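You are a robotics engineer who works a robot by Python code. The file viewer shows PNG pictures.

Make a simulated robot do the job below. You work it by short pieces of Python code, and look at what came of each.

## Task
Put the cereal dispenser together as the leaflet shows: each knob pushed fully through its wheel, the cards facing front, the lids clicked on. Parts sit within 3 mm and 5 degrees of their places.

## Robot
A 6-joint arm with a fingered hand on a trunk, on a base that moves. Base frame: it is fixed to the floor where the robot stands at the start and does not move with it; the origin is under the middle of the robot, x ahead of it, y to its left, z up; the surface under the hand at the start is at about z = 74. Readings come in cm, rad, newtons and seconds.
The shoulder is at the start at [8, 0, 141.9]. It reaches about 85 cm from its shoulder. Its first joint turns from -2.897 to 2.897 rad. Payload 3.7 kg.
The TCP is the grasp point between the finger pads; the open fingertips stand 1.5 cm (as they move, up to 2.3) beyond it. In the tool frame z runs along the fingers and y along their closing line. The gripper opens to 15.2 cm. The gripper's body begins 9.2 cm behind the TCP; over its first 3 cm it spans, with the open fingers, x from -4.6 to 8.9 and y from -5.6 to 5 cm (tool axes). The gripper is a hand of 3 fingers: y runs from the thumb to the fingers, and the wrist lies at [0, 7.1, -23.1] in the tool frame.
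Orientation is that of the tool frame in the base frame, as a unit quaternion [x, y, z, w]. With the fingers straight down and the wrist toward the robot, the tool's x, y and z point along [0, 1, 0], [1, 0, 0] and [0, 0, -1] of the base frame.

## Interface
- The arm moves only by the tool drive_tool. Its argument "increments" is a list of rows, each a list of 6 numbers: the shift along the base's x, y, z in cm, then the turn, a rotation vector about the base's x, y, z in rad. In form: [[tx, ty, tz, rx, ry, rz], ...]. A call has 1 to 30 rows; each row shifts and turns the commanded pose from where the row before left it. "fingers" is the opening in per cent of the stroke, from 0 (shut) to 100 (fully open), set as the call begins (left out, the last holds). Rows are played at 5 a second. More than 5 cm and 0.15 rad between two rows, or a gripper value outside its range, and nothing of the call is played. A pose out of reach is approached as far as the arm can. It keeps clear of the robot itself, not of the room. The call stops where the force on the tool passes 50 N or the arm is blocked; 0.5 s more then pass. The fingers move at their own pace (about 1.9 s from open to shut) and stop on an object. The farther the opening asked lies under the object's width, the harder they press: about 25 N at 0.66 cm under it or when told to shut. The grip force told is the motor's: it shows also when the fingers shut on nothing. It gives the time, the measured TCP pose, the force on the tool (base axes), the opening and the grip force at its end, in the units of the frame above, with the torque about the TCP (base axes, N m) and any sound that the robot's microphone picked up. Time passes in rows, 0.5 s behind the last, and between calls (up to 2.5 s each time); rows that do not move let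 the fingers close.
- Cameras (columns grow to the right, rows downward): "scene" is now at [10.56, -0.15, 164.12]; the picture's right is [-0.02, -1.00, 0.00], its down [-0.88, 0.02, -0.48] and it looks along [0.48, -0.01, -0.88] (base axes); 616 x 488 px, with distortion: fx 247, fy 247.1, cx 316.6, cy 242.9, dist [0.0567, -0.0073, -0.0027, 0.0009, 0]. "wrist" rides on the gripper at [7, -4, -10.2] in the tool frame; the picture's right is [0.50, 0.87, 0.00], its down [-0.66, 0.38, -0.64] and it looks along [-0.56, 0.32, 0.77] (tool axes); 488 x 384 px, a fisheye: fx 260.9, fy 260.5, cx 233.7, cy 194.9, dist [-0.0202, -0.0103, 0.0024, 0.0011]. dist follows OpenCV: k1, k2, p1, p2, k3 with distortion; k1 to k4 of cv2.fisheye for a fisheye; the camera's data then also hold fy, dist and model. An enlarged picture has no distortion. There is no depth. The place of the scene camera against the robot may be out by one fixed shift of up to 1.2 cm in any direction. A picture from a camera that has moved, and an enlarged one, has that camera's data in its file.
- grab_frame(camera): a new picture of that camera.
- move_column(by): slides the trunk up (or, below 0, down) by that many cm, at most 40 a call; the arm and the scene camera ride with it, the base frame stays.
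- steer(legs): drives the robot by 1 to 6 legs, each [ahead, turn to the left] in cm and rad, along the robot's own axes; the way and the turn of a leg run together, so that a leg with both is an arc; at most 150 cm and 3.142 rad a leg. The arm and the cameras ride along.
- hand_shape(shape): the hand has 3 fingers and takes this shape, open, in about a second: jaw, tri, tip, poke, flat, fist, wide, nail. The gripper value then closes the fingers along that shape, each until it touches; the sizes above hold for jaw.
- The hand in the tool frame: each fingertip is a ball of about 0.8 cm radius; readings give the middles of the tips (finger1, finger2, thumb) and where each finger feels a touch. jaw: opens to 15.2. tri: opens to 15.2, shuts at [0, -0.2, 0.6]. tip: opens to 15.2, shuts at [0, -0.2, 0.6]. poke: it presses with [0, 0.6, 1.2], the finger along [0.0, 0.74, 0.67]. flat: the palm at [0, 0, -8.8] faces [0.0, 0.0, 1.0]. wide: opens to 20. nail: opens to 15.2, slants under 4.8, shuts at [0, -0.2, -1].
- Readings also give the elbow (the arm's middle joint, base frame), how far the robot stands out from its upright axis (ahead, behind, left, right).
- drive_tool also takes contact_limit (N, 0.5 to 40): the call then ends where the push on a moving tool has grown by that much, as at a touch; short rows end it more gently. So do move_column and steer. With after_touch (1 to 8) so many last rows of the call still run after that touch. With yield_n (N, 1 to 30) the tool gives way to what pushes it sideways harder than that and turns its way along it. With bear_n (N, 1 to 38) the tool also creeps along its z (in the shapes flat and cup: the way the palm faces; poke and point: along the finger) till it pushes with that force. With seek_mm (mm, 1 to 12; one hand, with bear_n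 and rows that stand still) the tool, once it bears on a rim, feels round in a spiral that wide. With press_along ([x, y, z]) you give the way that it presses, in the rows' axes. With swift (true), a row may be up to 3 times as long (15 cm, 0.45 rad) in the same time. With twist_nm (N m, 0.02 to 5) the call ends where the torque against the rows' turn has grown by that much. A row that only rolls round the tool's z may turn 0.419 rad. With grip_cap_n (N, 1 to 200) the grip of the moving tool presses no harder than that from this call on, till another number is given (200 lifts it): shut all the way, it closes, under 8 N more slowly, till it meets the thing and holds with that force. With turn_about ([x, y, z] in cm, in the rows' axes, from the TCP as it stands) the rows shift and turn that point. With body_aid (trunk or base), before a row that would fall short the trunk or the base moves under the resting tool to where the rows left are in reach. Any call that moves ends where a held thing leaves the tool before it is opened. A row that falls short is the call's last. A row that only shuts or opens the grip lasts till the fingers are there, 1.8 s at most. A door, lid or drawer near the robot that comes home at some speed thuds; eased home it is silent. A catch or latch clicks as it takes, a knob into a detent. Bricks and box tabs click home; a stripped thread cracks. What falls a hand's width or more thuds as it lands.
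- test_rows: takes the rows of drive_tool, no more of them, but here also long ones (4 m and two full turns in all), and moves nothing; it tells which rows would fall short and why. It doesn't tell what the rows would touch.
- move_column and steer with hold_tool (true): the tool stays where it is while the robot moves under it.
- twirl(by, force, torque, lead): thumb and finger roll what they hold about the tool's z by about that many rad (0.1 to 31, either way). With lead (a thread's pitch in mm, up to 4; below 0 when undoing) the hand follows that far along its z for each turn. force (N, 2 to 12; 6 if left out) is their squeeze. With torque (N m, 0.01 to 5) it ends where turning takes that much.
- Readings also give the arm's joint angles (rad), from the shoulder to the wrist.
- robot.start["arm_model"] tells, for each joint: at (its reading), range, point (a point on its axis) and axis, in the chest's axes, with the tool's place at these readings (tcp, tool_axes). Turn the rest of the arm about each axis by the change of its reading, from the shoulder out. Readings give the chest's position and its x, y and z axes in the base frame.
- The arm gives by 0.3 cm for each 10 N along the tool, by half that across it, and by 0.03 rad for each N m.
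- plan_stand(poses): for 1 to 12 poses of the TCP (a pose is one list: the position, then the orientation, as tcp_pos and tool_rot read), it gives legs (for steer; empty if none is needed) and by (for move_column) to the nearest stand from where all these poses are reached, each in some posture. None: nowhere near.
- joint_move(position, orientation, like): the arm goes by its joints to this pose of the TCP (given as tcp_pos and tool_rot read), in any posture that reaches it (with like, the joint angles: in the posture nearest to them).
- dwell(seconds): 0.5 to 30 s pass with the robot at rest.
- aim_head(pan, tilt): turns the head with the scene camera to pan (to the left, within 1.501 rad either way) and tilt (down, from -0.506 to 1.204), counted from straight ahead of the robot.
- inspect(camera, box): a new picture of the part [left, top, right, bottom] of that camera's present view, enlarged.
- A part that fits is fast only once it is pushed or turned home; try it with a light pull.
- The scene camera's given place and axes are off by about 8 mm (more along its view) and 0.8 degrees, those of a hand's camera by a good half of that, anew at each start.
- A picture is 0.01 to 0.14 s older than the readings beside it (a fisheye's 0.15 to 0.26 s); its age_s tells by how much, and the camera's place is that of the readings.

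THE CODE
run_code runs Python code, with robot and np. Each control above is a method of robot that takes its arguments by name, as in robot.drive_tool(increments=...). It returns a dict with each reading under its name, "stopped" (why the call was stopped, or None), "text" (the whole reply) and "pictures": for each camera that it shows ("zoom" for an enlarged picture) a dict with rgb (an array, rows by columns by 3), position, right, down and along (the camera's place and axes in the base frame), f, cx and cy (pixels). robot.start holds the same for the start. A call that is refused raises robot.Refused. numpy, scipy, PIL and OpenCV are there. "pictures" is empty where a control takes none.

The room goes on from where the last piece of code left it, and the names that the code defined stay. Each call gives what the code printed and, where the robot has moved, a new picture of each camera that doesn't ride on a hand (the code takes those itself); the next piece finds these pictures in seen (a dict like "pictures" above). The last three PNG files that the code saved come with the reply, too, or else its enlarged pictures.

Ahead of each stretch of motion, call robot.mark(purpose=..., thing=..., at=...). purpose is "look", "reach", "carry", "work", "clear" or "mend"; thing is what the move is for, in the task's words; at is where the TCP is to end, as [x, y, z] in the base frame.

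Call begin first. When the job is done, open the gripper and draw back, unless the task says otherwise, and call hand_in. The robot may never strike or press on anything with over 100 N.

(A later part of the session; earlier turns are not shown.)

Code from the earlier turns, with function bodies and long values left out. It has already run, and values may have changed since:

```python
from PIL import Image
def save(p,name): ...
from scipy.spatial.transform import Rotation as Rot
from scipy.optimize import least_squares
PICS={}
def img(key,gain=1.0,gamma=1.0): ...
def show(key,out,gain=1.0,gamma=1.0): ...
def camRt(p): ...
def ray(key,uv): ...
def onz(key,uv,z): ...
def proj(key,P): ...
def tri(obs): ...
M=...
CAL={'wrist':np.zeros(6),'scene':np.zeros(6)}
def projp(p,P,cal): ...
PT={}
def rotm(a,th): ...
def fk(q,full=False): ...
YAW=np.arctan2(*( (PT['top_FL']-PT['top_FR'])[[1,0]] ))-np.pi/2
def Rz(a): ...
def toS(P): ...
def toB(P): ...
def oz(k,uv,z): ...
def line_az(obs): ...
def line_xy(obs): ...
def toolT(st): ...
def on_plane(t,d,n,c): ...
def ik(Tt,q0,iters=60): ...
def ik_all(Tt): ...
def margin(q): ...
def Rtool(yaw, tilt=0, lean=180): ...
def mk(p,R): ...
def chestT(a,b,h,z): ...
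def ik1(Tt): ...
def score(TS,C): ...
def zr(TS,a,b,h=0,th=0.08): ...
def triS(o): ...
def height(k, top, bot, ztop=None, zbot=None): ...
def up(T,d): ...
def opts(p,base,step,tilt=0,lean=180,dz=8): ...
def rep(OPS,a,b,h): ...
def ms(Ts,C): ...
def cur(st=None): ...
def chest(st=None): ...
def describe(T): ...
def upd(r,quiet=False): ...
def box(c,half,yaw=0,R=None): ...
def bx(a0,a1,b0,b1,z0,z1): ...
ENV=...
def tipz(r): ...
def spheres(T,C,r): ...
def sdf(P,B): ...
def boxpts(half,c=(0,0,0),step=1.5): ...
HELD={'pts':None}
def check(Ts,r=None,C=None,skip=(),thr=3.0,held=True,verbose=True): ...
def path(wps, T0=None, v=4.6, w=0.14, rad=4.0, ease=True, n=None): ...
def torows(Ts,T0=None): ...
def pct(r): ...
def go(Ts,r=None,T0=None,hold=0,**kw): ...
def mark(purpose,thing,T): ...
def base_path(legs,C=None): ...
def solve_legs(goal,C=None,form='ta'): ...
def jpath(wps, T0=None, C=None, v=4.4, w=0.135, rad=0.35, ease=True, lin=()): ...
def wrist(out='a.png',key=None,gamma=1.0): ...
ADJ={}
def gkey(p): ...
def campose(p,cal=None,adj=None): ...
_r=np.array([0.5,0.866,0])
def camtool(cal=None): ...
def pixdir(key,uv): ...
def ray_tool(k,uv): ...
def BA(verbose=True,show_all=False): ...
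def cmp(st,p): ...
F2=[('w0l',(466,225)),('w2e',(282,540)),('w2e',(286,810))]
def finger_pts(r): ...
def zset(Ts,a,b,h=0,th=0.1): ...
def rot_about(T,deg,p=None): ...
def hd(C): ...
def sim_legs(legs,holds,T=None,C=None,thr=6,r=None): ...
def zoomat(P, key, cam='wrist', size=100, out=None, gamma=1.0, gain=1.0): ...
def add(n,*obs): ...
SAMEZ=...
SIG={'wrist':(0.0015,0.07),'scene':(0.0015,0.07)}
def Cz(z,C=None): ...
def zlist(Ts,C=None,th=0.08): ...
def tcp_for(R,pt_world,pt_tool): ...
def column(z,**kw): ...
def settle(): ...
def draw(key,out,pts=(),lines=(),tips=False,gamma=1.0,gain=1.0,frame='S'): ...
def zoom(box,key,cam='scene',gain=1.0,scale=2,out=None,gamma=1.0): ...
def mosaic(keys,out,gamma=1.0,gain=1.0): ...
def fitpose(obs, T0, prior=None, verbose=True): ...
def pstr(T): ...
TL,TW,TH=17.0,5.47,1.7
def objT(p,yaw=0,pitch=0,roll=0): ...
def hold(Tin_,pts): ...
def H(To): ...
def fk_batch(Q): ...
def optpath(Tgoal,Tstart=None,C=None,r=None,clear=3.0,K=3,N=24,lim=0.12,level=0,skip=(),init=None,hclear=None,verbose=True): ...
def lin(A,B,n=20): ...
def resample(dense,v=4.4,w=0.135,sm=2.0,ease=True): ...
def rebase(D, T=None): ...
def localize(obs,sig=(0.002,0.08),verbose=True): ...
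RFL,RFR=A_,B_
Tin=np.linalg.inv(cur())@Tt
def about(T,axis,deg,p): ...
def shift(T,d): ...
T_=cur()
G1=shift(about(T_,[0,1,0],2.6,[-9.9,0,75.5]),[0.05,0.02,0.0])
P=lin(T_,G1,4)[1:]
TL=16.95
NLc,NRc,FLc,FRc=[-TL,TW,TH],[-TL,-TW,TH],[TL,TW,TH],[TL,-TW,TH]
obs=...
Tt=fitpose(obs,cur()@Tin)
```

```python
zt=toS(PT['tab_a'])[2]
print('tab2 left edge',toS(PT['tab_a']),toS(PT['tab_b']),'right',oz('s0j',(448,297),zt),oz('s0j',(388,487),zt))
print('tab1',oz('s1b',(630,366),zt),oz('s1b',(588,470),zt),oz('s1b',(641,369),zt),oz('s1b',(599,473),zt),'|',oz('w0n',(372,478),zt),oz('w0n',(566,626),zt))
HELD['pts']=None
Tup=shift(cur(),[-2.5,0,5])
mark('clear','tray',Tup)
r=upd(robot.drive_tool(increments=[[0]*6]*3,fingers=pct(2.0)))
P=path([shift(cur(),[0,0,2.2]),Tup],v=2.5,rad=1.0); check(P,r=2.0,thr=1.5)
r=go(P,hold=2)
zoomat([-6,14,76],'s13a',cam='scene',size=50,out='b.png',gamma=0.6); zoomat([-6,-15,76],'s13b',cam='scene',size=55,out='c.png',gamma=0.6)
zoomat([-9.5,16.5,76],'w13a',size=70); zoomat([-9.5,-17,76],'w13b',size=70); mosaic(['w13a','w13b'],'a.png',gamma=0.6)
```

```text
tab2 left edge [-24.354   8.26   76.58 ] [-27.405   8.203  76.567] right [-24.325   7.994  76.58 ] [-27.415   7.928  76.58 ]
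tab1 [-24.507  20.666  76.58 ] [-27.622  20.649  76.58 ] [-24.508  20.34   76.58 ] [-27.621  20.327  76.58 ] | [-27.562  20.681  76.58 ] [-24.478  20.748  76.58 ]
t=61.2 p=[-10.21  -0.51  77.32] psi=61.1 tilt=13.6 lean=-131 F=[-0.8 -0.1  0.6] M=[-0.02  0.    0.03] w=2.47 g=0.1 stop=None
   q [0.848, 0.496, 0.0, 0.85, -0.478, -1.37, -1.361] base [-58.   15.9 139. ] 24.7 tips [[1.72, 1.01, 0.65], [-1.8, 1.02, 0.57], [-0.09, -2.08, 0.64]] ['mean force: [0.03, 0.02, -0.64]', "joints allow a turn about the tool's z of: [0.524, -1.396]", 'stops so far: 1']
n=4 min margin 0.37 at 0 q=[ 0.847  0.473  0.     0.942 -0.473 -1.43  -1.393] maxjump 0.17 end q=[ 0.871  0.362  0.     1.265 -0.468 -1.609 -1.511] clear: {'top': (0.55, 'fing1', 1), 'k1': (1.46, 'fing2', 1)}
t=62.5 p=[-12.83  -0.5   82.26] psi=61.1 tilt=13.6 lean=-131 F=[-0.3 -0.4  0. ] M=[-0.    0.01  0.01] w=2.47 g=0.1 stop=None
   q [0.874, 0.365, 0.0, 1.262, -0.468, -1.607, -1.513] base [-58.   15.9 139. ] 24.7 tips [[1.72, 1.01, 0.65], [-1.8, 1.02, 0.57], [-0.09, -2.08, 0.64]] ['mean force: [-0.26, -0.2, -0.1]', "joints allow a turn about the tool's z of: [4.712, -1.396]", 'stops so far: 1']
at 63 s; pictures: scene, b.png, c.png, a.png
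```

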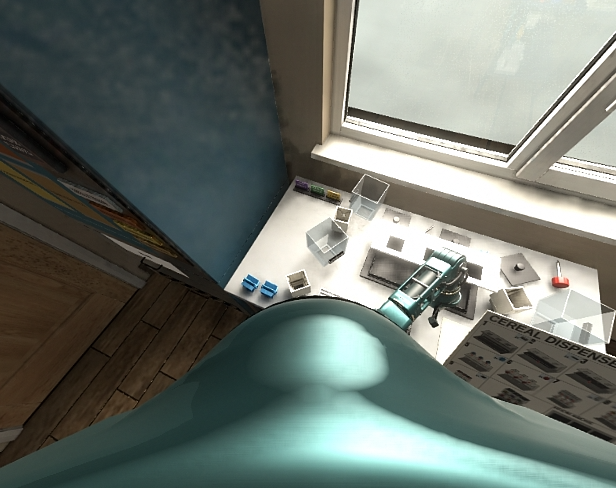

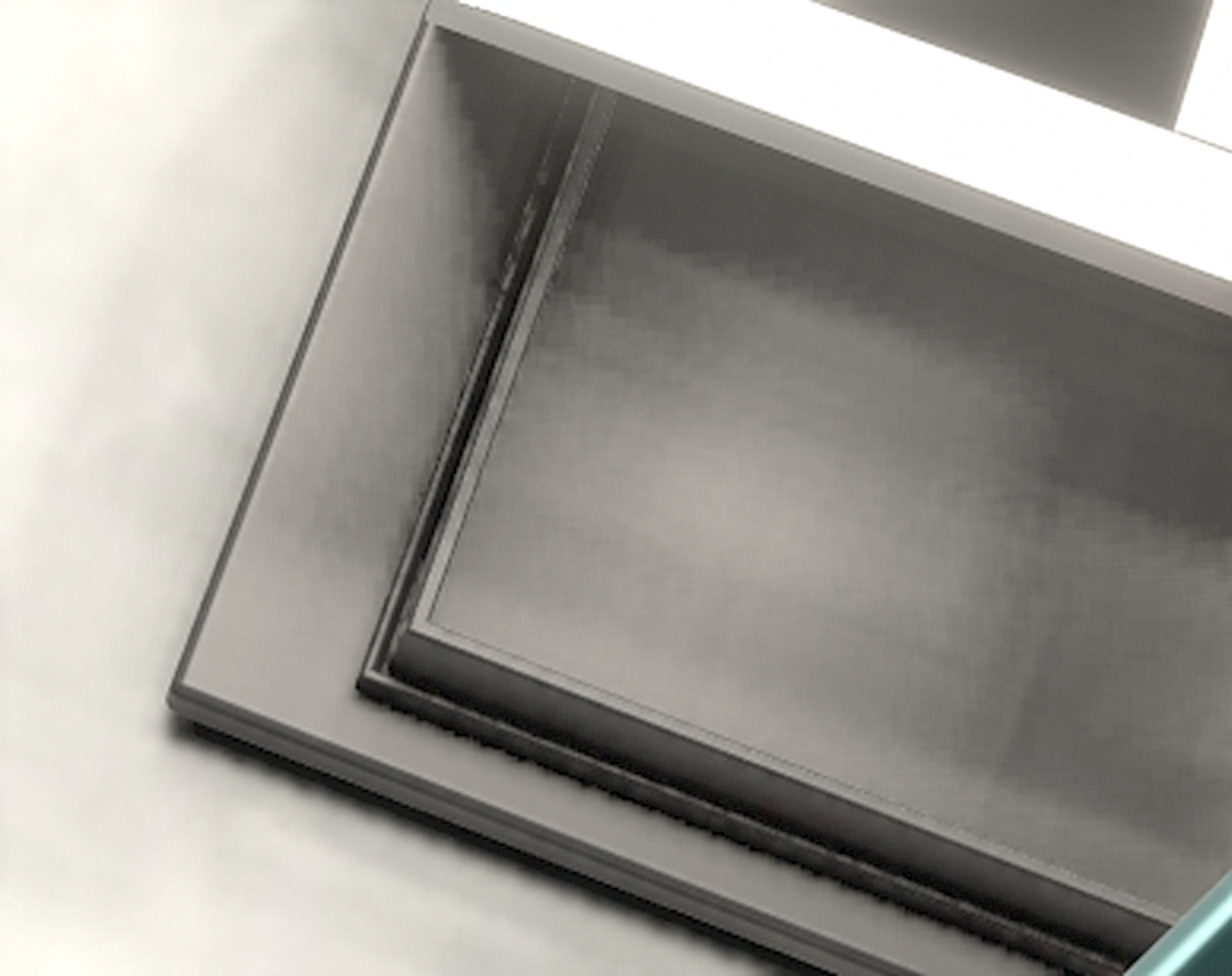

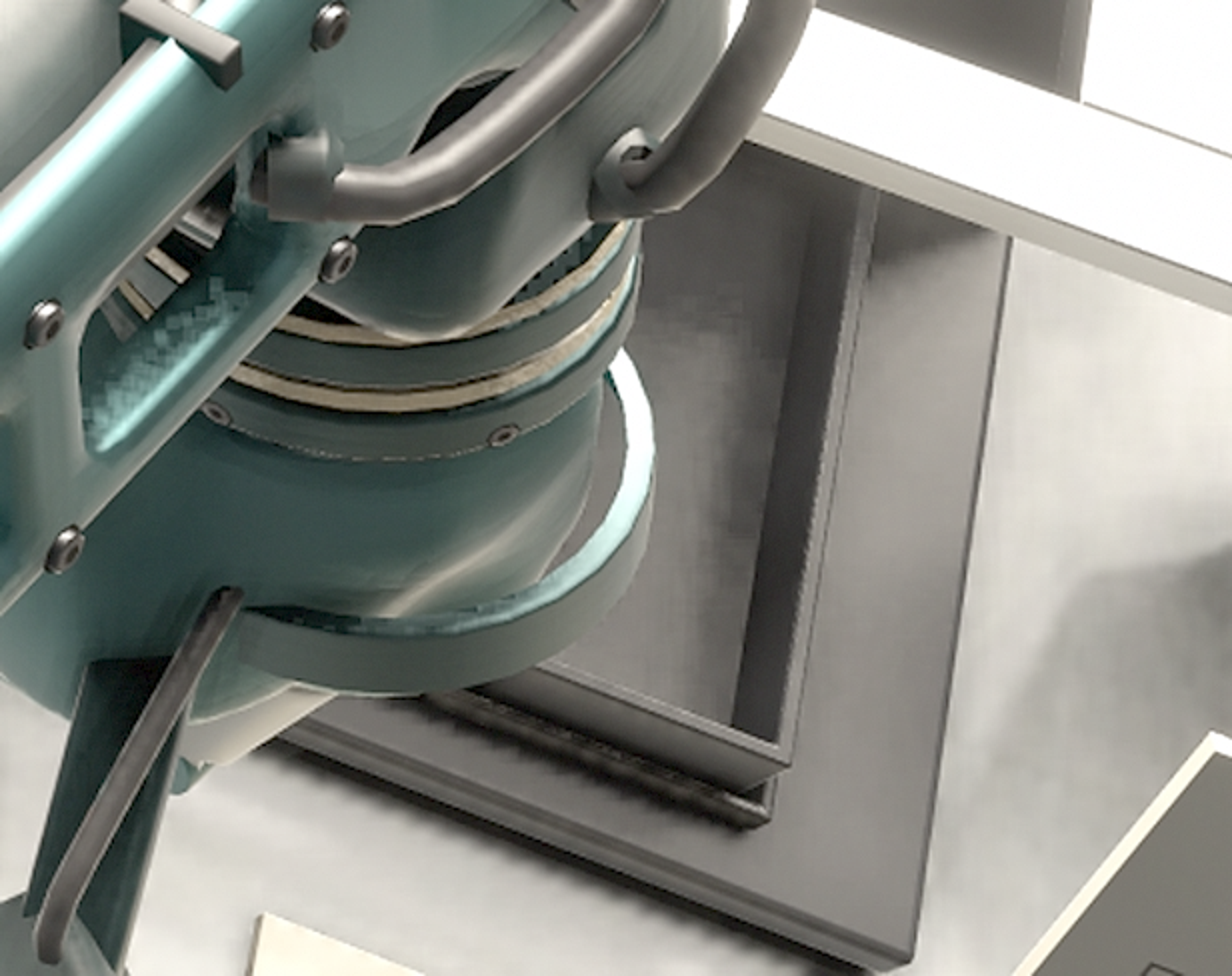

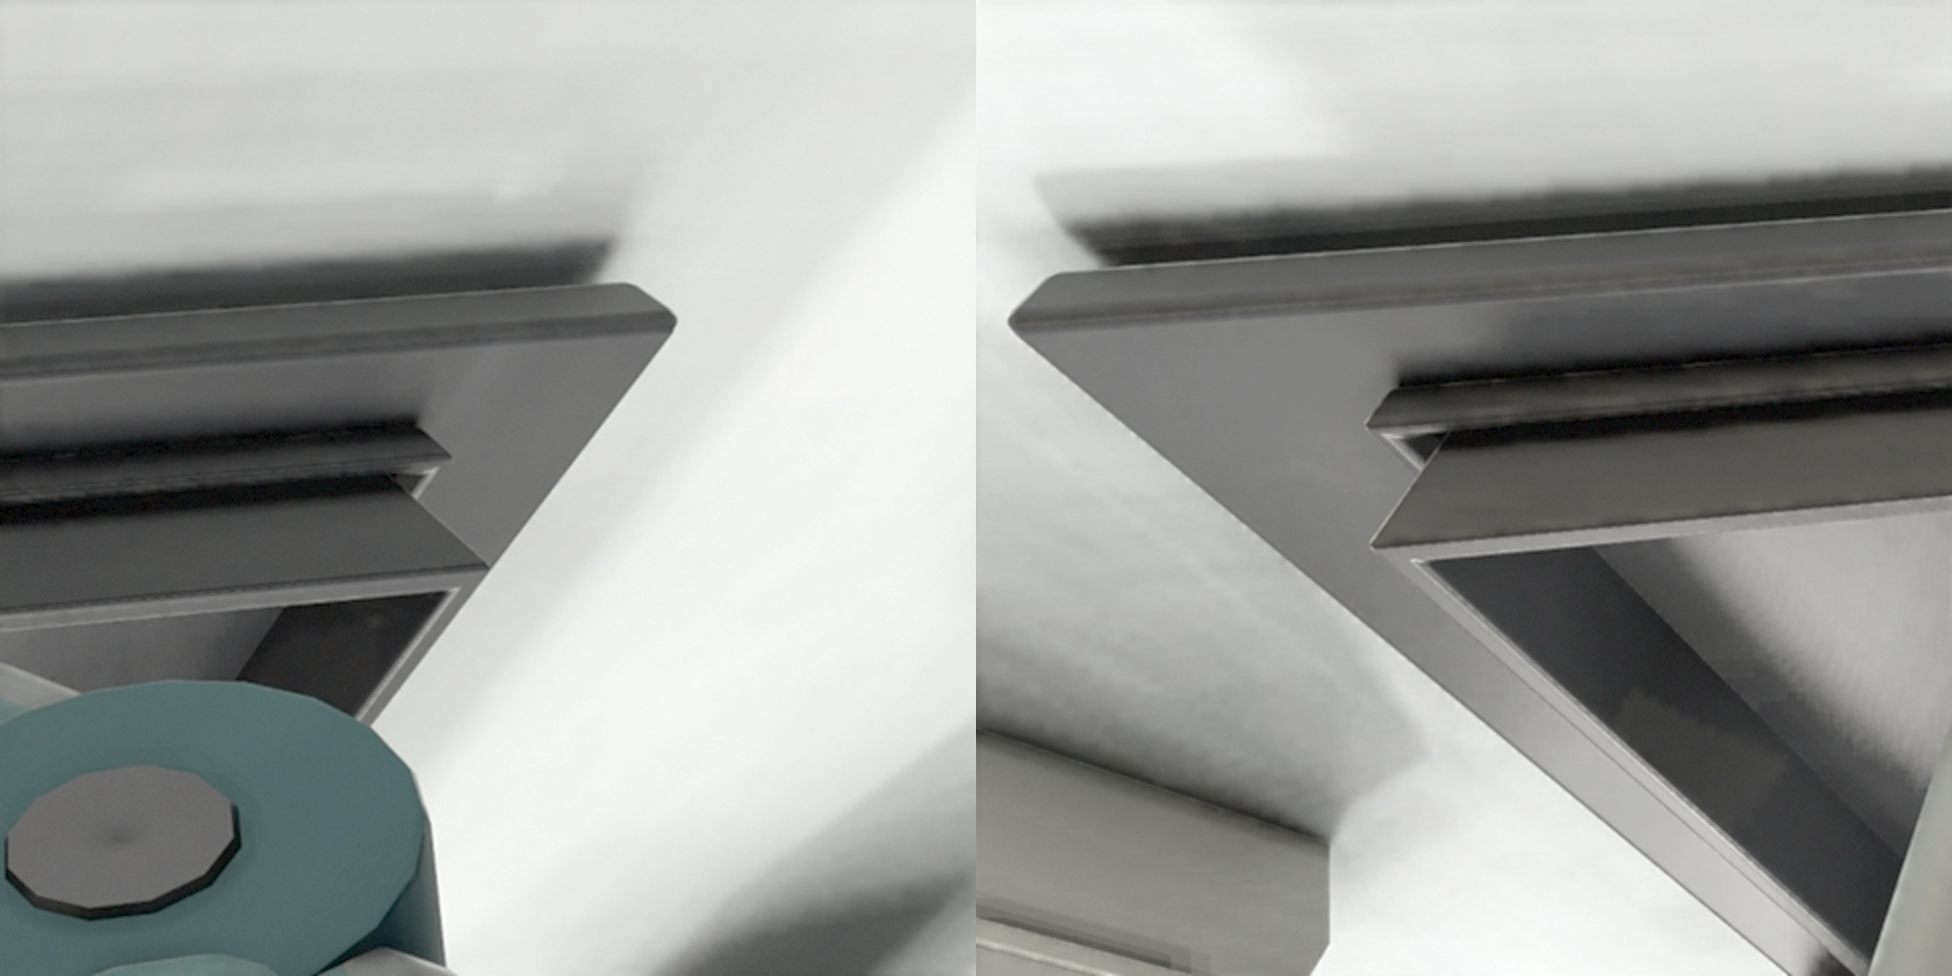

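```python
add('rim_FL',('w13a',(448,459))); add('rim_FR',('w13b',(393,427))); add('base_FL',('w13a',(676,322))); add('base_FR',('w13b',(33,322)))
localize([('w13a',(452,457),RFL),('w13b',(389,425),RFR),('w13a',(677,321),toS(PT['base_FL'])),('w13b',(32,322),toS(PT['base_FR']))])
localize([('s13a',(360,676),RFL),('s13b',(770,818),RFR),('s13a',(172,692),toS(PT['base_FL'])),('s13b',(912,955),toS(PT['base_FR']))])
obs=[('w13a',(490,567),FLc),('w13b',(393,546),NLc),('w13a',(372,725),(FLc,FRc)),('w13b',(866,976),(NLc,NRc)),('w13b',(976,498),(FLc,NLc)),
('s13a',(409,627),FLc),('s13b',(791,765),NLc),('s13a',(596,88),(FLc,FRc)),('s13b',(878,192),(NLc,NRc))]
Tt=fitpose(obs,Tt)
print((Tt@np.array([[x,y,0,1] for x in(TL,-TL) for y in (TW,-TW)]).T).T)
print('rim outer height',height('w13a',(452,457),(417,425),ztop=75.49))
```

```text
loc wrist [-0.697 -0.66   1.907] [0.06  0.029 0.009] [2.7, 2.3, 2.1, 3.1]
loc scene [ 0.9   -0.261 -0.919] [ 0.046 -0.036 -0.096] [2.7, 1.3, 5.2, 2.2]
fit p=[-4.32 -0.36 75.28] yaw=89.78 pitch=0.07 roll=-0.76 res [1.7, 2.1, 0.5, 1.5, 3.7, 4.5, 3.1, 2.0, 2.4] sd deg [0.07 0.23 0.06] cm [0.01 0.01 0.02]
[[ -9.723  16.61   75.187   1.   ]
 [  1.216  16.569  75.332   1.   ]
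 [ -9.853 -17.289  75.229   1.   ]
 [  1.086 -17.331  75.373   1.   ]]
rim outer height (array([-10.135,  16.962,  75.49 ]), np.float64(74.89926481830405))
at 63 s; pictures: none, as the robot has not moved
```

```python
print('tray inner wall',height('w8d',(437,455),(470,320),ztop=93.08))
print('tray outer wall',height('w9a',(592,620),(463,511),ztop=77.86),height('w8e',(637,352),(531,264),ztop=93.0))
print('on table: outer',height('w4c',(358,582),(276,540),ztop=75.58), height('w4b',(63,398),(185,306),ztop=75.58))
def drop(k,top,bot,ztop,ax):
    # height of an edge below a parallel one; ax = S axis across the edge
    P=oz(k,top,ztop); t,d=ray(k,bot); t=toS(t); d=d@Rz(YAW); return P,(t+d*(P[ax]-t[ax])/d[ax])[2]
print('rim inner',drop('w8a',(420,720),(394,720),75.49,1),drop('w8a',(420,720),(374,720),75.49,1))
print('base side',height('w13a',(677,321),(632,283),ztop=74.89),height('w8a',(798,315),(765,266),ztop=74.89))
I=img('w8a',gamma=0.5).crop((300,400,620,800)).resize((960,1200),Image.BICUBIC); I.save('a.png')
I=img('w9a',gamma=0.5).crop((300,380,640,660)).resize((1190,980),Image.BICUBIC); I.save('b.png')
wrist('c.png',gamma=0.6)
```

```text
tray inner wall (array([ -6.273, -13.989,  93.08 ]), np.float64(91.37924666050647))
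tray outer wall (array([-9.983, 16.485, 77.86 ]), np.float64(76.20488122339232)) (array([-17.473,  19.851,  93.   ]), np.float64(91.2794564921389))
on table: outer (array([ 8.744, 55.734, 75.58 ]), np.float64(73.89038949868237)) (array([-25.158,  55.932,  75.58 ]), np.float64(73.82089088666692))
rim inner (array([-7.327, 16.747, 75.49 ]), np.float64(75.04666523895298)) (array([-7.327, 16.747, 75.49 ]), np.float64(74.69617458254359))
base side (array([-11.213,  19.426,  74.89 ]), np.float64(74.17265439536209)) (array([-11.208,  19.464,  74.89 ]), np.float64(74.09265713013569))
at 63 s; pictures: a.png, b.png, c.png
```

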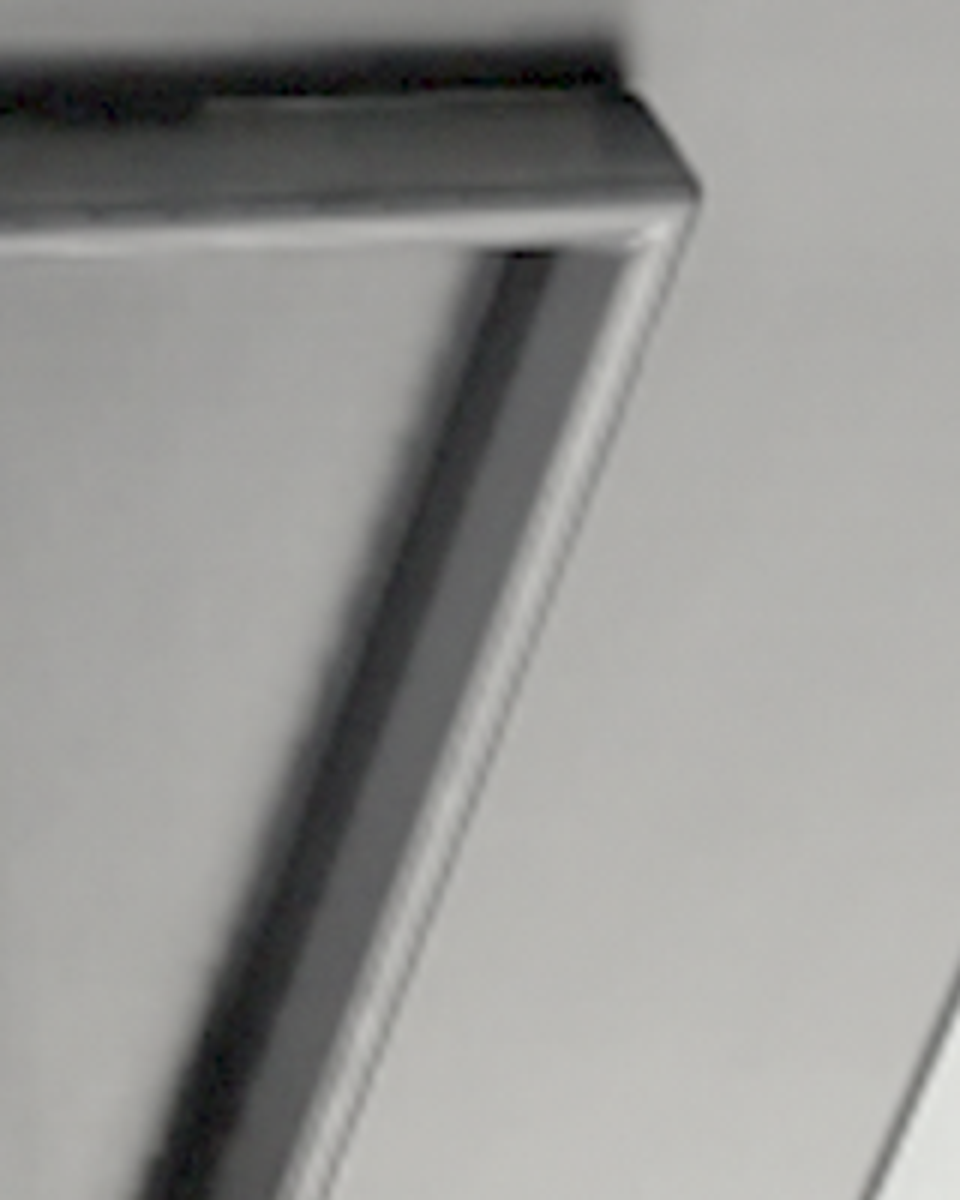

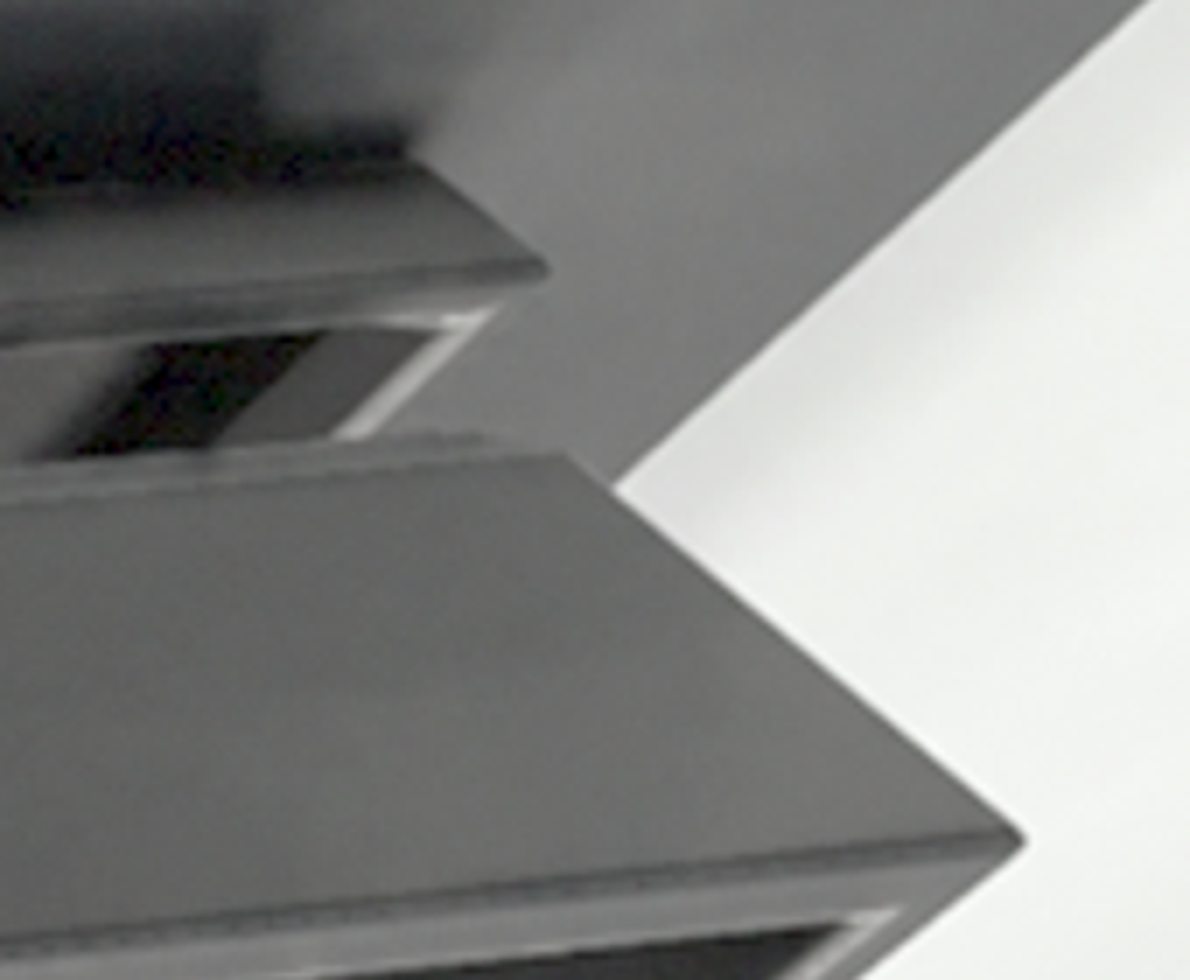

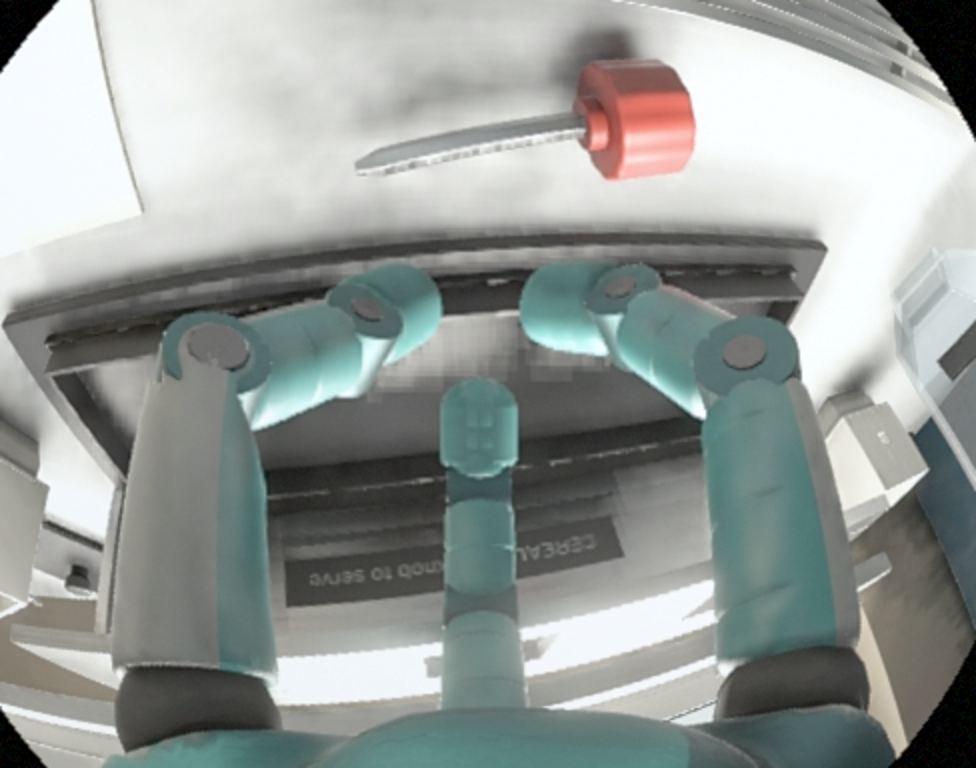

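```python
import inspect as _i
ZFIX={'tray_NL':(76.10,0.06)}
def BA(verbose=True,show_all=False):
    names=list(M); P0=np.array([PT[n] if n in PT else tri(M[n])[0] for n in names])
    keys=sorted({k for n in names for k,_ in M[n]}); groups=sorted({gkey(PICS[k]) for k in keys}); ng=len(groups)
    rp={g:next(PICS[k] for k in keys if gkey(PICS[k])==g) for g in groups}
    oi=np.array([i for i,n in enumerate(names) for _ in M[n]]); og=np.array([groups.index(gkey(PICS[k])) for n in names for k,_ in M[n]])
    od=np.array([pixdir(k,uv) for n in names for k,uv in M[n]]); osig=np.array([np.hypot(1.8/(PICS[k]['f']*PICS[k]['scale']),0.0006 if PICS[k]['cam']=='wrist' else 0.0002) for n in names for k,uv in M[n]])
    base=[camRt(rp[g]) for g in groups]; Rb=np.array([b[0] for b in base]); tb=np.array([b[1] for b in base]); isw=np.array([g[0]=='wrist' for g in groups])
    sg=np.array([[SIG[g[0]][0]]*3+[SIG[g[0]][1]]*3 for g in groups]); idx={n:i for i,n in enumerate(names)}
    def res(x):
        cal=np.where(isw[:,None],x[:6],x[6:12]); a=x[12:12+6*ng].reshape(-1,6)
        R=Rot.from_rotvec(a[:,:3]).as_matrix()@Rb@Rot.from_rotvec(cal[:,:3]).as_matrix(); t=tb+np.einsum('gij,gj->gi',Rb,cal[:,3:])+a[:,3:]
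        P=x[12+6*ng:].reshape(-1,3)
        q=np.einsum('oi,oij->oj',P[oi]-t[og],R[og]); e=(q[:,:2]/q[:,2:]-od[:,:2]/od[:,2:])/osig[:,None]
        out=[e.ravel(),(a/sg).ravel()]
        for g in SAMEZ:
            z=P[[idx[n] for n in g if n in idx],2]; out.append((z-z.mean())/0.02)
        Rc,tc=camtool({'wrist':x[:6]})
        for k,uv in F2:
            d=Rc@pixdir(k,uv); out.append([(tc+d*(15 if k!='w0l' else 19))@_r/0.06])
        for n,(z,s_) in ZFIX.items(): out.append([(P[idx[n],2]-z)/s_])
        out+=[x[:3]/0.006,x[3:6]/0.35,x[6:9]/0.012,x[9:12]/1.0]
        return np.concatenate(out)
    x0=np.r_[CAL['wrist'],CAL['scene'],np.ravel([ADJ.get(g,np.zeros(6)) for g in groups]),P0.ravel()]
    s=least_squares(res,x0,loss='soft_l1',f_scale=2.0,x_scale='jac')
    x=s.x; CAL['wrist']=x[:6].copy(); CAL['scene']=x[6:12].copy()
    for g,a in zip(groups,x[12:12+6*ng].reshape(-1,6)): ADJ[g]=a.copy()
    for n,Pn in zip(names,x[12+6*ng:].reshape(-1,3)):
        PT[n]=Pn; e=[round(float(np.linalg.norm(proj(k,Pn)-uv)),1) for k,uv in M[n]]
        if show_all or max(e)>4.5: print(n,toS(Pn),e)
    print(CAL,'cost',round(s.cost,1)); print('sd',np.sqrt(np.diag(np.linalg.inv(s.jac.T@s.jac)))[:12])
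    if verbose:
        for g in groups: print(g[0],np.array(g[1]),ADJ[g][:3]*1000,ADJ[g][3:])
BA()
for n in ['rim_FL','rim_FR','base_FL','top_FL','top_FR','hL_FL','hL_BR','tray_NL','grille_BR','grille_BL','grille_FL','grille_FR','tab_a','tab_b','k1tip','foot','ho1a','h1a','l1a','cardYl']: print(n,toS(PT[n]))
draw('w4a','a.png',tips=True,gamma=0.7)
zoom([130,190,360,320],'w13c',cam='wrist',out='b.png',gamma=0.55)
```

```text
{'wrist': array([-0.003,  0.007,  0.003, -0.423,  0.332,  0.237]), 'scene': array([ 0.003, -0.008,  0.004,  0.006, -0.593, -1.477])} cost 43.9
sd [0.001 0.002 0.002 0.044 0.072 0.087 0.002 0.002 0.002 0.162 0.185 0.175]
scene [ 10.55  -0.17 164.15] [-0.112  0.204 -0.054] [-0.003 -0.011 -0.   ]
scene [ 10.56  -0.15 164.12] [0.102 0.105 0.238] [-0.008 -0.001  0.037]
scene [ 22.15  27.41 164.15] [ 0.122 -0.344 -0.22 ] [ 0.004  0.018 -0.015]
scene [ 22.17  27.38 169.19] [0.067 0.011 0.033] [ 0.005 -0.005 -0.015]
wrist [ 35.98   2.57 101.42] [ 0.008 -0.535  0.327] [ 0.004 -0.01   0.047]
wrist [ 39.3   48.34 116.05] [ 0.004 -0.072 -1.522] [-0.096 -0.004  0.013]
wrist [40.33 -1.89 91.01] [-0.642  0.032  1.494] [0.037 0.021 0.002]
wrist [ 53.66  17.72 108.58] [ 0.687 -0.013 -0.203] [ 0.002  0.068 -0.069]
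wrist [ 59.04  56.98 108.3 ] [-0.125 -0.06   0.225] [ 0.014 -0.011  0.057]
wrist [71.47 58.36 89.42] [-0.37  -0.717 -0.441] [ 0.026 -0.065 -0.026]
rim_FL [-10.193  16.817  75.957]
rim_FR [-10.303 -17.768  75.958]
base_FL [-11.246  19.37   75.319]
top_FL [-4.874 19.434 87.105]
top_FR [ -4.956 -20.481  87.111]
hL_FL [-2.839 14.593 87.107]
hL_BR [ 2.281  9.335 87.11 ]
tray_NL [-25.193  55.874  76.078]
grille_BR [-20.787  -2.234  75.308]
grille_BL [-21.179  30.834  75.309]
grille_FL [-31.316  30.75   75.311]
grille_FR [-30.805  -2.332  75.309]
tab_a [-24.431   8.195  77.037]
tab_b [-27.483   8.14   77.024]
k1tip [-15.338  -3.364  76.218]
foot [-14.225 -11.497  74.35 ]
ho1a [-24.956  42.576  84.175]
h1a [-9.778 41.625 90.317]
l1a [22.617 18.836 75.255]
cardYl [19.023 44.907 79.223]
at 63 s; pictures: a.png, b.png
```

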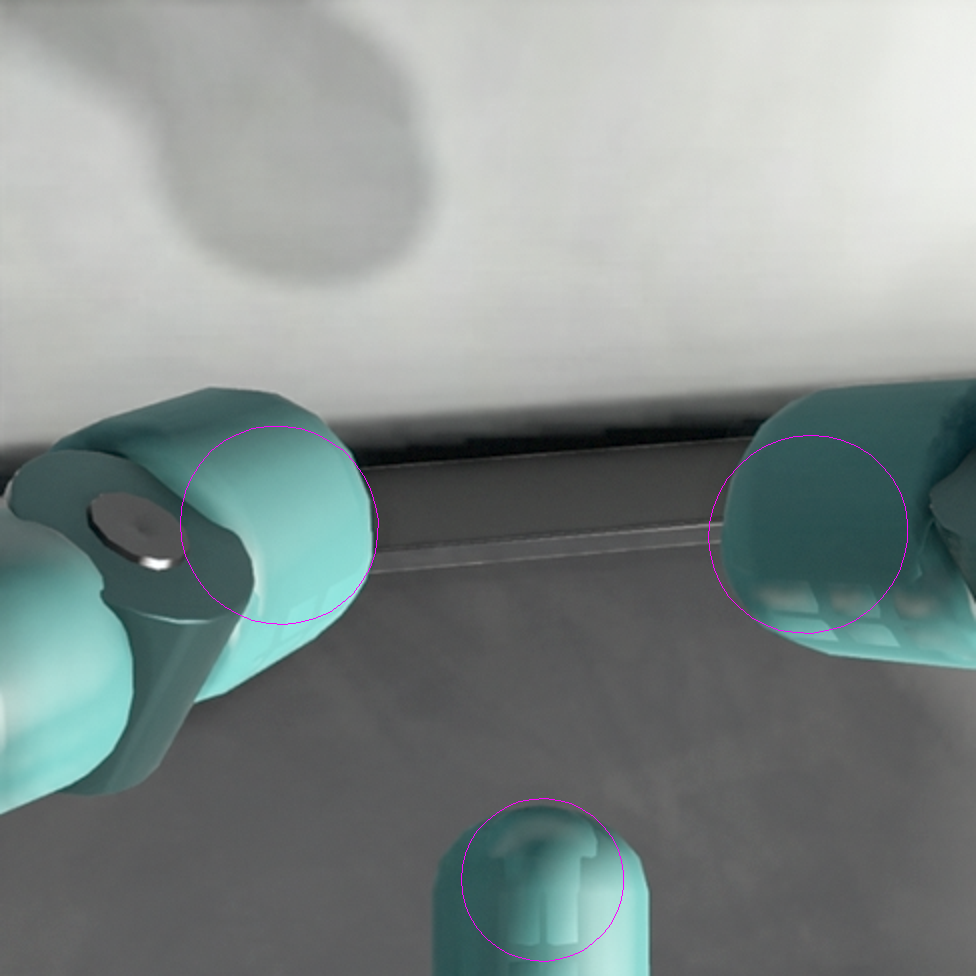

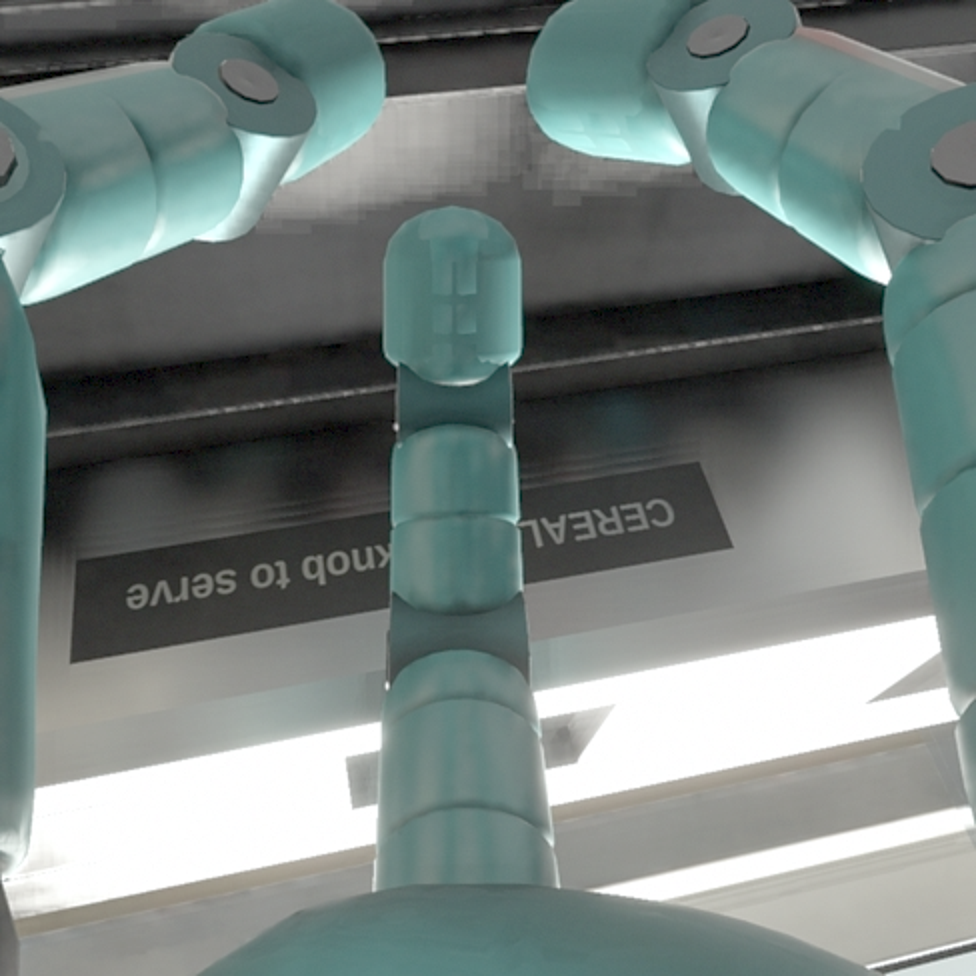

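```python
ZT=74.08
RFL=oz('w8a',(534,464),75.96); RFR=oz('w8b',(498,492),75.96); print(RFL,RFR)
localize([('s13a',(360,676),RFL),('s13b',(770,818),RFR),('s13a',(172,692),toS(PT['base_FL'])),('s13b',(912,955),toS(PT['base_FR']))])
inl=([-TL,-TW+0.25,TH],[TL,-TW+0.25,TH])
Tt=fitpose(obs+[('w13c',(48,436),inl),('w13c',(880,320),inl)],up(Tt,0.45))
print((Tt@np.array([[x,y,-0.3,1] for x in(TL,-TL) for y in (TW,-TW)]).T).T)
TRAY=Tt.copy()
ENV.update({'table':bx(-36.15,25.4,-57.4,64,71,ZT),'base':bx(-11.35,7.75,-20.5,19.5,74,75.32),'top':bx(-4.92,7.75,-20.5,19.5,86.3,87.11),'back':bx(3,7.75,-20.5,19.5,74,86.3),
'trayF':bx(-9.9,-9.6,-17.4,16.6,75,77.35),'trayB':bx(0.85,1.15,-17.4,16.6,75,77.35),'trayL':bx(-9.9,1.15,16.3,16.6,75,77.35),'trayR':bx(-9.9,1.15,-17.4,-17.1,75,77.35)})
for n in ['ho1','ho2','ho3','h1','h2','h3','w1','w2','w3','k2','k3','l1','l2','l3','cards']:
    c,h,R=ENV[n]; ENV[n]=(c+[-0.05,-0.5,0.2],h,R)
# knob 1 geometry from the wrist picture
zk=toS(PT['k1tip'])[2]
for uv in [(220,630),(268,618),(636,545),(668,538),(832,505),(628,485),(650,600),(795,366),(840,625),(648,398),(695,660)]: print(uv,oz('w8c',uv,zk))
print('shaft w',oz('w8c',(450,552),zk),oz('w8c',(462,610),zk))
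```

```text
[-10.245  16.853  75.96 ] [-10.37  -17.779  75.96 ]
loc scene [ 1.07  -0.327 -1.129] [ 0.048 -0.037 -0.098] [2.7, 1.4, 4.7, 2.3]
fit p=[-4.4  -0.45 75.72] yaw=89.71 pitch=0.08 roll=-0.61 res [1.5, 2.1, 0.1, 2.2, 3.9, 4.3, 3.8, 1.9, 2.1, 0.9, 0.6] sd deg [0.07 0.18 0.06] cm [0.01 0.01 0.02]
[[ -9.783  16.53   75.333   1.   ]
 [  1.156  16.475  75.451   1.   ]
 [ -9.954 -17.369  75.381   1.   ]
 [  0.985 -17.424  75.498   1.   ]]
(220, 630) [-15.363  -3.36   76.218]
(268, 618) [-15.544  -2.549  76.218]
(636, 545) [-16.627   3.645  76.218]
(668, 538) [-16.732   4.187  76.218]
(832, 505) [-17.227   6.974  76.218]
(628, 485) [-17.559   3.506  76.218]
(650, 600) [-15.717   3.898  76.218]
(795, 366) [-19.262   6.134  76.218]
(840, 625) [-15.21    7.363  76.218]
(648, 398) [-18.813   3.816  76.218]
(695, 660) [-14.642   4.735  76.218]
shaft w [-16.556   0.549  76.218] [-15.611   0.664  76.218]
at 63 s; pictures: none, as the robot has not moved
```

```python
ENV['k1']=box([-16.98,5.6,76.2],[1.45,2.1,2.1],-79.8); ENV['k1s']=box([-16.05,0.4,76.22],[3.85,0.45,0.45],-79.8)
GC=np.mean([toS(PT[n]) for n in ['grille_BR','grille_BL','grille_FL','grille_FR']],axis=0); print(GC)
e=toS(PT['grille_BL'])+toS(PT['grille_FL'])-toS(PT['grille_BR'])-toS(PT['grille_FR']); gy=np.degrees(np.arctan2(e[1],e[0]))-90; print(gy,np.linalg.norm(e)/2,np.linalg.norm(PT['grille_BL']-PT['grille_FL']),np.linalg.norm(PT['grille_BR']-PT['grille_FR']))
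Tgr=objT(GC,gy)   # origin: middle of the top face
Tpick=Tgr@mk([-4.4,0,1.12+0.58],Rtool(120))
Tin=np.linalg.inv(Tpick)@Tgr
GSEAT=objT([-4.4,-0.45,76.85],-0.29)
for h in [0,-15,-30,-45]:
    C=chestT(-58,15.9,h,140)
    print(h,zlist([Tpick,up(Tpick,6)],C,0.1),'\n   ',[z for z,_ in zlist([GSEAT@np.linalg.inv(Tin)],C,0.1)])
hold(Tin,boxpts([5.05,16.53,0.61],[0,0,-0.61]))
C=chestT(-58,15.9,-30,144)
for da,dz,tl in [(0,0,0),(0,0.2,2),(0,0.8,3),(0,1.4,4),(0,2.2,5),(0,2.3,7),(-2,2.8,7),(-5,3.5,5)]:
    T=H(about(shift(GSEAT,[da,0,dz]),[0,1,0],-tl,GSEAT[:3,3]+[da,0,dz])); print(da,dz,tl,end=' '); check([T],r=8.2,C=C,thr=1.0,skip=('grille',))
```

```text
[-26.022  14.254  75.309]
0.7819463951759502 33.07761246485776 10.137941343993761 10.019135257896396
0 [] 
    [112, 114, 116, 118, 120, 122, 124, 126, 128, 130, 132, 134, 136, 138, 140, 142, 144, 146]
-15 [(144, 0.11), (146, 0.13)] 
    [112, 114, 116, 118, 120, 122, 124, 126, 128, 130, 132, 134, 136, 138, 140, 142, 144, 146]
-30 [(132, 0.16), (134, 0.22), (136, 0.25), (138, 0.24), (140, 0.24), (142, 0.25), (144, 0.25), (146, 0.26)] 
    [112, 114, 116, 118, 120, 122, 124, 126, 128, 130, 132, 134, 136, 138, 140, 142, 144, 146]
-45 [(132, 0.12), (134, 0.18), (136, 0.24), (138, 0.3), (140, 0.36), (142, 0.37), (144, 0.38), (146, 0.38)] 
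    [112, 114, 116, 118, 120, 122, 124, 126, 128, 130, 132, 134, 136, 138, 140, 142, 144]
0 0 0 n=1 min margin 0.29 at 0 q=[-0.366  0.373  0.     0.864 -0.703 -0.887 -1.888] maxjump 0.00 end q=[-0.366  0.373  0.     0.864 -0.703 -0.887 -1.888] clear: {'base*': (0.31, 'held', 0), 'top': (0.34, 'fing1', 0), 'trayF*': (0.07, 'held', 0), 'trayB*': (0.12, 'held', 0), 'trayL*': (0.19, 'held', 0), 'trayR*': (0.09, 'held', 0), 'k1s': (0.62, 'fing0', 0)}
0 0.2 2 n=1 min margin 0.34 at 0 q=[-0.362  0.338  0.     0.917 -0.704 -0.872 -1.88 ] maxjump 0.00 end q=[-0.362  0.338  0.     0.917 -0.704 -0.872 -1.88 ] clear: {'base*': (0.33, 'held', 0), 'top': (0.65, 'fing1', 0), 'trayF*': (0.07, 'held', 0), 'trayB*': (0.08, 'held', 0), 'trayL*': (0.19, 'held', 0), 'trayR*': (0.09, 'held', 0), 'k1s': (0.43, 'fing0', 0)}
0 0.8 3 n=1 min margin 0.40 at 0 q=[-0.36   0.313  0.     0.975 -0.692 -0.882 -1.896] maxjump 0.00 end q=[-0.36   0.313  0.     0.975 -0.692 -0.882 -1.896] clear: {'base*': (0.84, 'held', 0), 'top': (0.5, 'fing1', 0), 'trayF*': (0.08, 'held', 0), 'trayB*': (0.06, 'held', 0), 'trayL*': (0.19, 'held', 0), 'trayR*': (0.09, 'held', 0), 'k1s': (0.77, 'fing0', 0)}
0 1.4 4 n=1 min margin 0.46 at 0 q=[-0.358  0.29   0.     1.03  -0.681 -0.891 -1.91 ] maxjump 0.00 end q=[-0.358  0.29   0.     1.03  -0.681 -0.891 -1.91 ] clear: {'top': (0.38, 'fing1', 0), 'trayF*': (0.16, 'held', 0), 'trayB*': (0.06, 'held', 0), 'trayL*': (0.19, 'held', 0), 'trayR*': (0.1, 'held', 0)}
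0 2.2 5 n=1 min margin 0.54 at 0 q=[-0.357  0.265  0.     1.092 -0.667 -0.906 -1.929] maxjump 0.00 end q=[-0.357  0.265  0.     1.092 -0.667 -0.906 -1.929] clear: {'top': (0.22, 'fing1', 0), 'trayF*': (0.2, 'held', 0), 'trayB*': (0.93, 'held', 0), 'trayL*': (0.2, 'held', 0), 'trayR*': (0.15, 'held', 0)}
0 2.3 7 n=1 min margin 0.57 at 0 q=[-0.353  0.239  0.     1.12  -0.675 -0.877 -1.908] maxjump 0.00 end q=[-0.353  0.239  0.     1.12  -0.675 -0.877 -1.908] clear: {'top': (0.34, 'fing1', 0), 'trayF*': (0.25, 'held', 0), 'trayL*': (0.19, 'held', 0), 'trayR*': (0.15, 'held', 0)}
-2 2.8 7 n=1 min margin 0.74 at 0 q=[-0.343  0.167  0.     1.242 -0.646 -0.911 -1.957] maxjump 0.00 end q=[-0.343  0.167  0.     1.242 -0.646 -0.911 -1.957] clear: {'trayF*': (0.64, 'held', 0), 'trayL*': (0.69, 'held', 0), 'trayR*': (0.65, 'held', 0)}
-5 3.5 5 n=1 min margin 0.76 at 0 q=[-0.331  0.089  0.     1.385 -0.606 -0.985 -2.04 ] maxjump 0.00 end q=[-0.331  0.089  0.     1.385 -0.606 -0.985 -2.04 ] clear: {'k1*': (0.54, 'held', 0)}
at 63 s; pictures: none, as the robot has not moved
```

```python
HELD['pts']=None
ENV['grille']=box(GC-[0,0,0.6],[5.05,16.53,0.61],gy); ENV['tab1']=box([-26.1,20.47,76.15],[1.53,0.16,0.88],gy); ENV['tab2']=box([-25.95,8.03,76.15],[1.53,0.16,0.88],gy)
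Tpick=Tgr@mk([-5.0,0,1.12+0.58],Rtool(120))
leg=[0,float(np.radians(-32-hd(chest())))]
T1,C1=sim_legs([leg],[1],thr=2)
Th=up(Tpick,6)
D=optpath(Th,T1,C1,r=8.4,clear=2.0,K=2,N=14); P=resample(D); check(P,C=C1,r=np.minimum(8.4,2+np.arange(1,len(P)+1)*0.8),thr=3)
for T in P: print(describe(T))
```

```text
n=10 min margin 0.28 at 9 q=[-0.297  0.288  0.     1.378 -0.468 -1.723 -1.369] maxjump 0.12 end q=[-0.297  0.288  0.     1.378 -0.468 -1.723 -1.369] clear: {'top': (1.89, 'fing1', 0)}
end p=[-12.83  -0.5   82.26] psi=61.1 tilt=13.6 lean=-131 [-57.964  15.902 139.03 ] -32.00000035942824
n=10 min margin 0.25 at 9 q=[-1.038 -0.33   0.     2.051 -0.7   -1.648 -1.712] maxjump 0.11 end q=[-1.038 -0.33   0.     2.051 -0.7   -1.648 -1.712] clear: {'top': (2.73, 'fing1', 0), 'k1': (2.56, 'fing0', 1)}
p=[-14.02   0.65  82.19] psi=65.2 tilt=12.5 lean=-129
p=[-16.07   2.57  82.12] psi=72.1 tilt=10.7 lean=-126
p=[-18.18   4.45  82.09] psi=79.0 tilt=8.9 lean=-124
p=[-20.32   6.29  82.13] psi=85.9 tilt=7.1 lean=-121
p=[-22.47   8.05  82.23] psi=92.9 tilt=5.5 lean=-118
p=[-24.61   9.74  82.38] psi=99.8 tilt=3.9 lean=-116
p=[-26.75  11.34  82.57] psi=106.8 tilt=2.5 lean=-114
p=[-28.88  12.82  82.78] psi=113.8 tilt=1.2 lean=-113
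p=[-30.38  13.79  82.94] psi=118.7 tilt=0.4 lean=-115
p=[-31.02  14.19  83.01] psi=120.8 tilt=0.0 lean=125
at 63 s; pictures: none, as the robot has not moved
```

```python
mark('reach','grille',Tpick)
r=upd(robot.steer(legs=[leg],hold_tool=True))
P=resample(rebase(D)); check(P,r=np.minimum(8.4,2+np.arange(1,len(P)+1)*0.8),thr=2)
tt=robot.test_rows(increments=torows(P))['text']; print(tt)
if tt.startswith('every row'):
    r=go(P,r=8.4)
    r=upd(robot.hand_shape(shape='wide'))
    wrist('a.png')
```

```text
t=71.2 p=[-12.91  -1.17  82.36] psi=60.1 tilt=13.5 lean=-132 F=[ 0.7 -0.1 -0.7] M=[0.01 0.02 0.01] w=2.47 g=0.0 stop=None
   q [-0.297, 0.293, 0.0, 1.37, -0.469, -1.724, -1.363] base [-58.   15.9 139. ] -32.7 tips [[1.72, 1.01, 0.65], [-1.8, 1.02, 0.57], [-0.09, -2.08, 0.64]] ['stops so far: 1']
n=10 min margin 0.26 at 9 q=[-1.052 -0.328  0.     2.049 -0.7   -1.65  -1.71 ] maxjump 0.11 end q=[-1.052 -0.328  0.     2.049 -0.7   -1.65  -1.71 ] clear: {}
every row is in reach
fingertips at the last pose, as now bent (base frame): [[35.0, 17.2, 82.4], [38.5, 18.1, 82.4], [37.4, 14.6, 82.4]]
t=73.7 p=[-31.11  14.22  82.93] psi=120.4 tilt=0.2 lean=114 F=[ 0.4  0.2 -0.2] M=[-0.    0.01 -0.02] w=15.04 g=0.1 stop=None
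   q [-1.054, -0.328, 0.0, 2.042, -0.703, -1.649, -1.7] base [-58.   15.9 139. ] -32.7 tips [[7.15, 4.19, 0.61], [-7.33, 4.21, 0.55], [0.03, -8.51, 0.59]] ["joints allow a turn about the tool's z of: [0.524, -0.698]", 'stops so far: 1']
t=74.6 p=[-31.11  14.22  82.93] psi=121.0 tilt=0.2 lean=114 F=[-0.2 -0.4 -0.8] M=[ 0.   -0.01 -0.01] w=19.87 g=0.0 stop=None
   q [-1.054, -0.33, 0.0, 2.044, -0.702, -1.642, -1.705] base [-58.   15.9 139. ] -32.7 tips [[9.34, 5.38, -0.78], [-9.47, 5.47, -0.9], [0.01, -10.82, -1.11]] ['stops so far: 1']
at 75 s; pictures: scene, a.png
```

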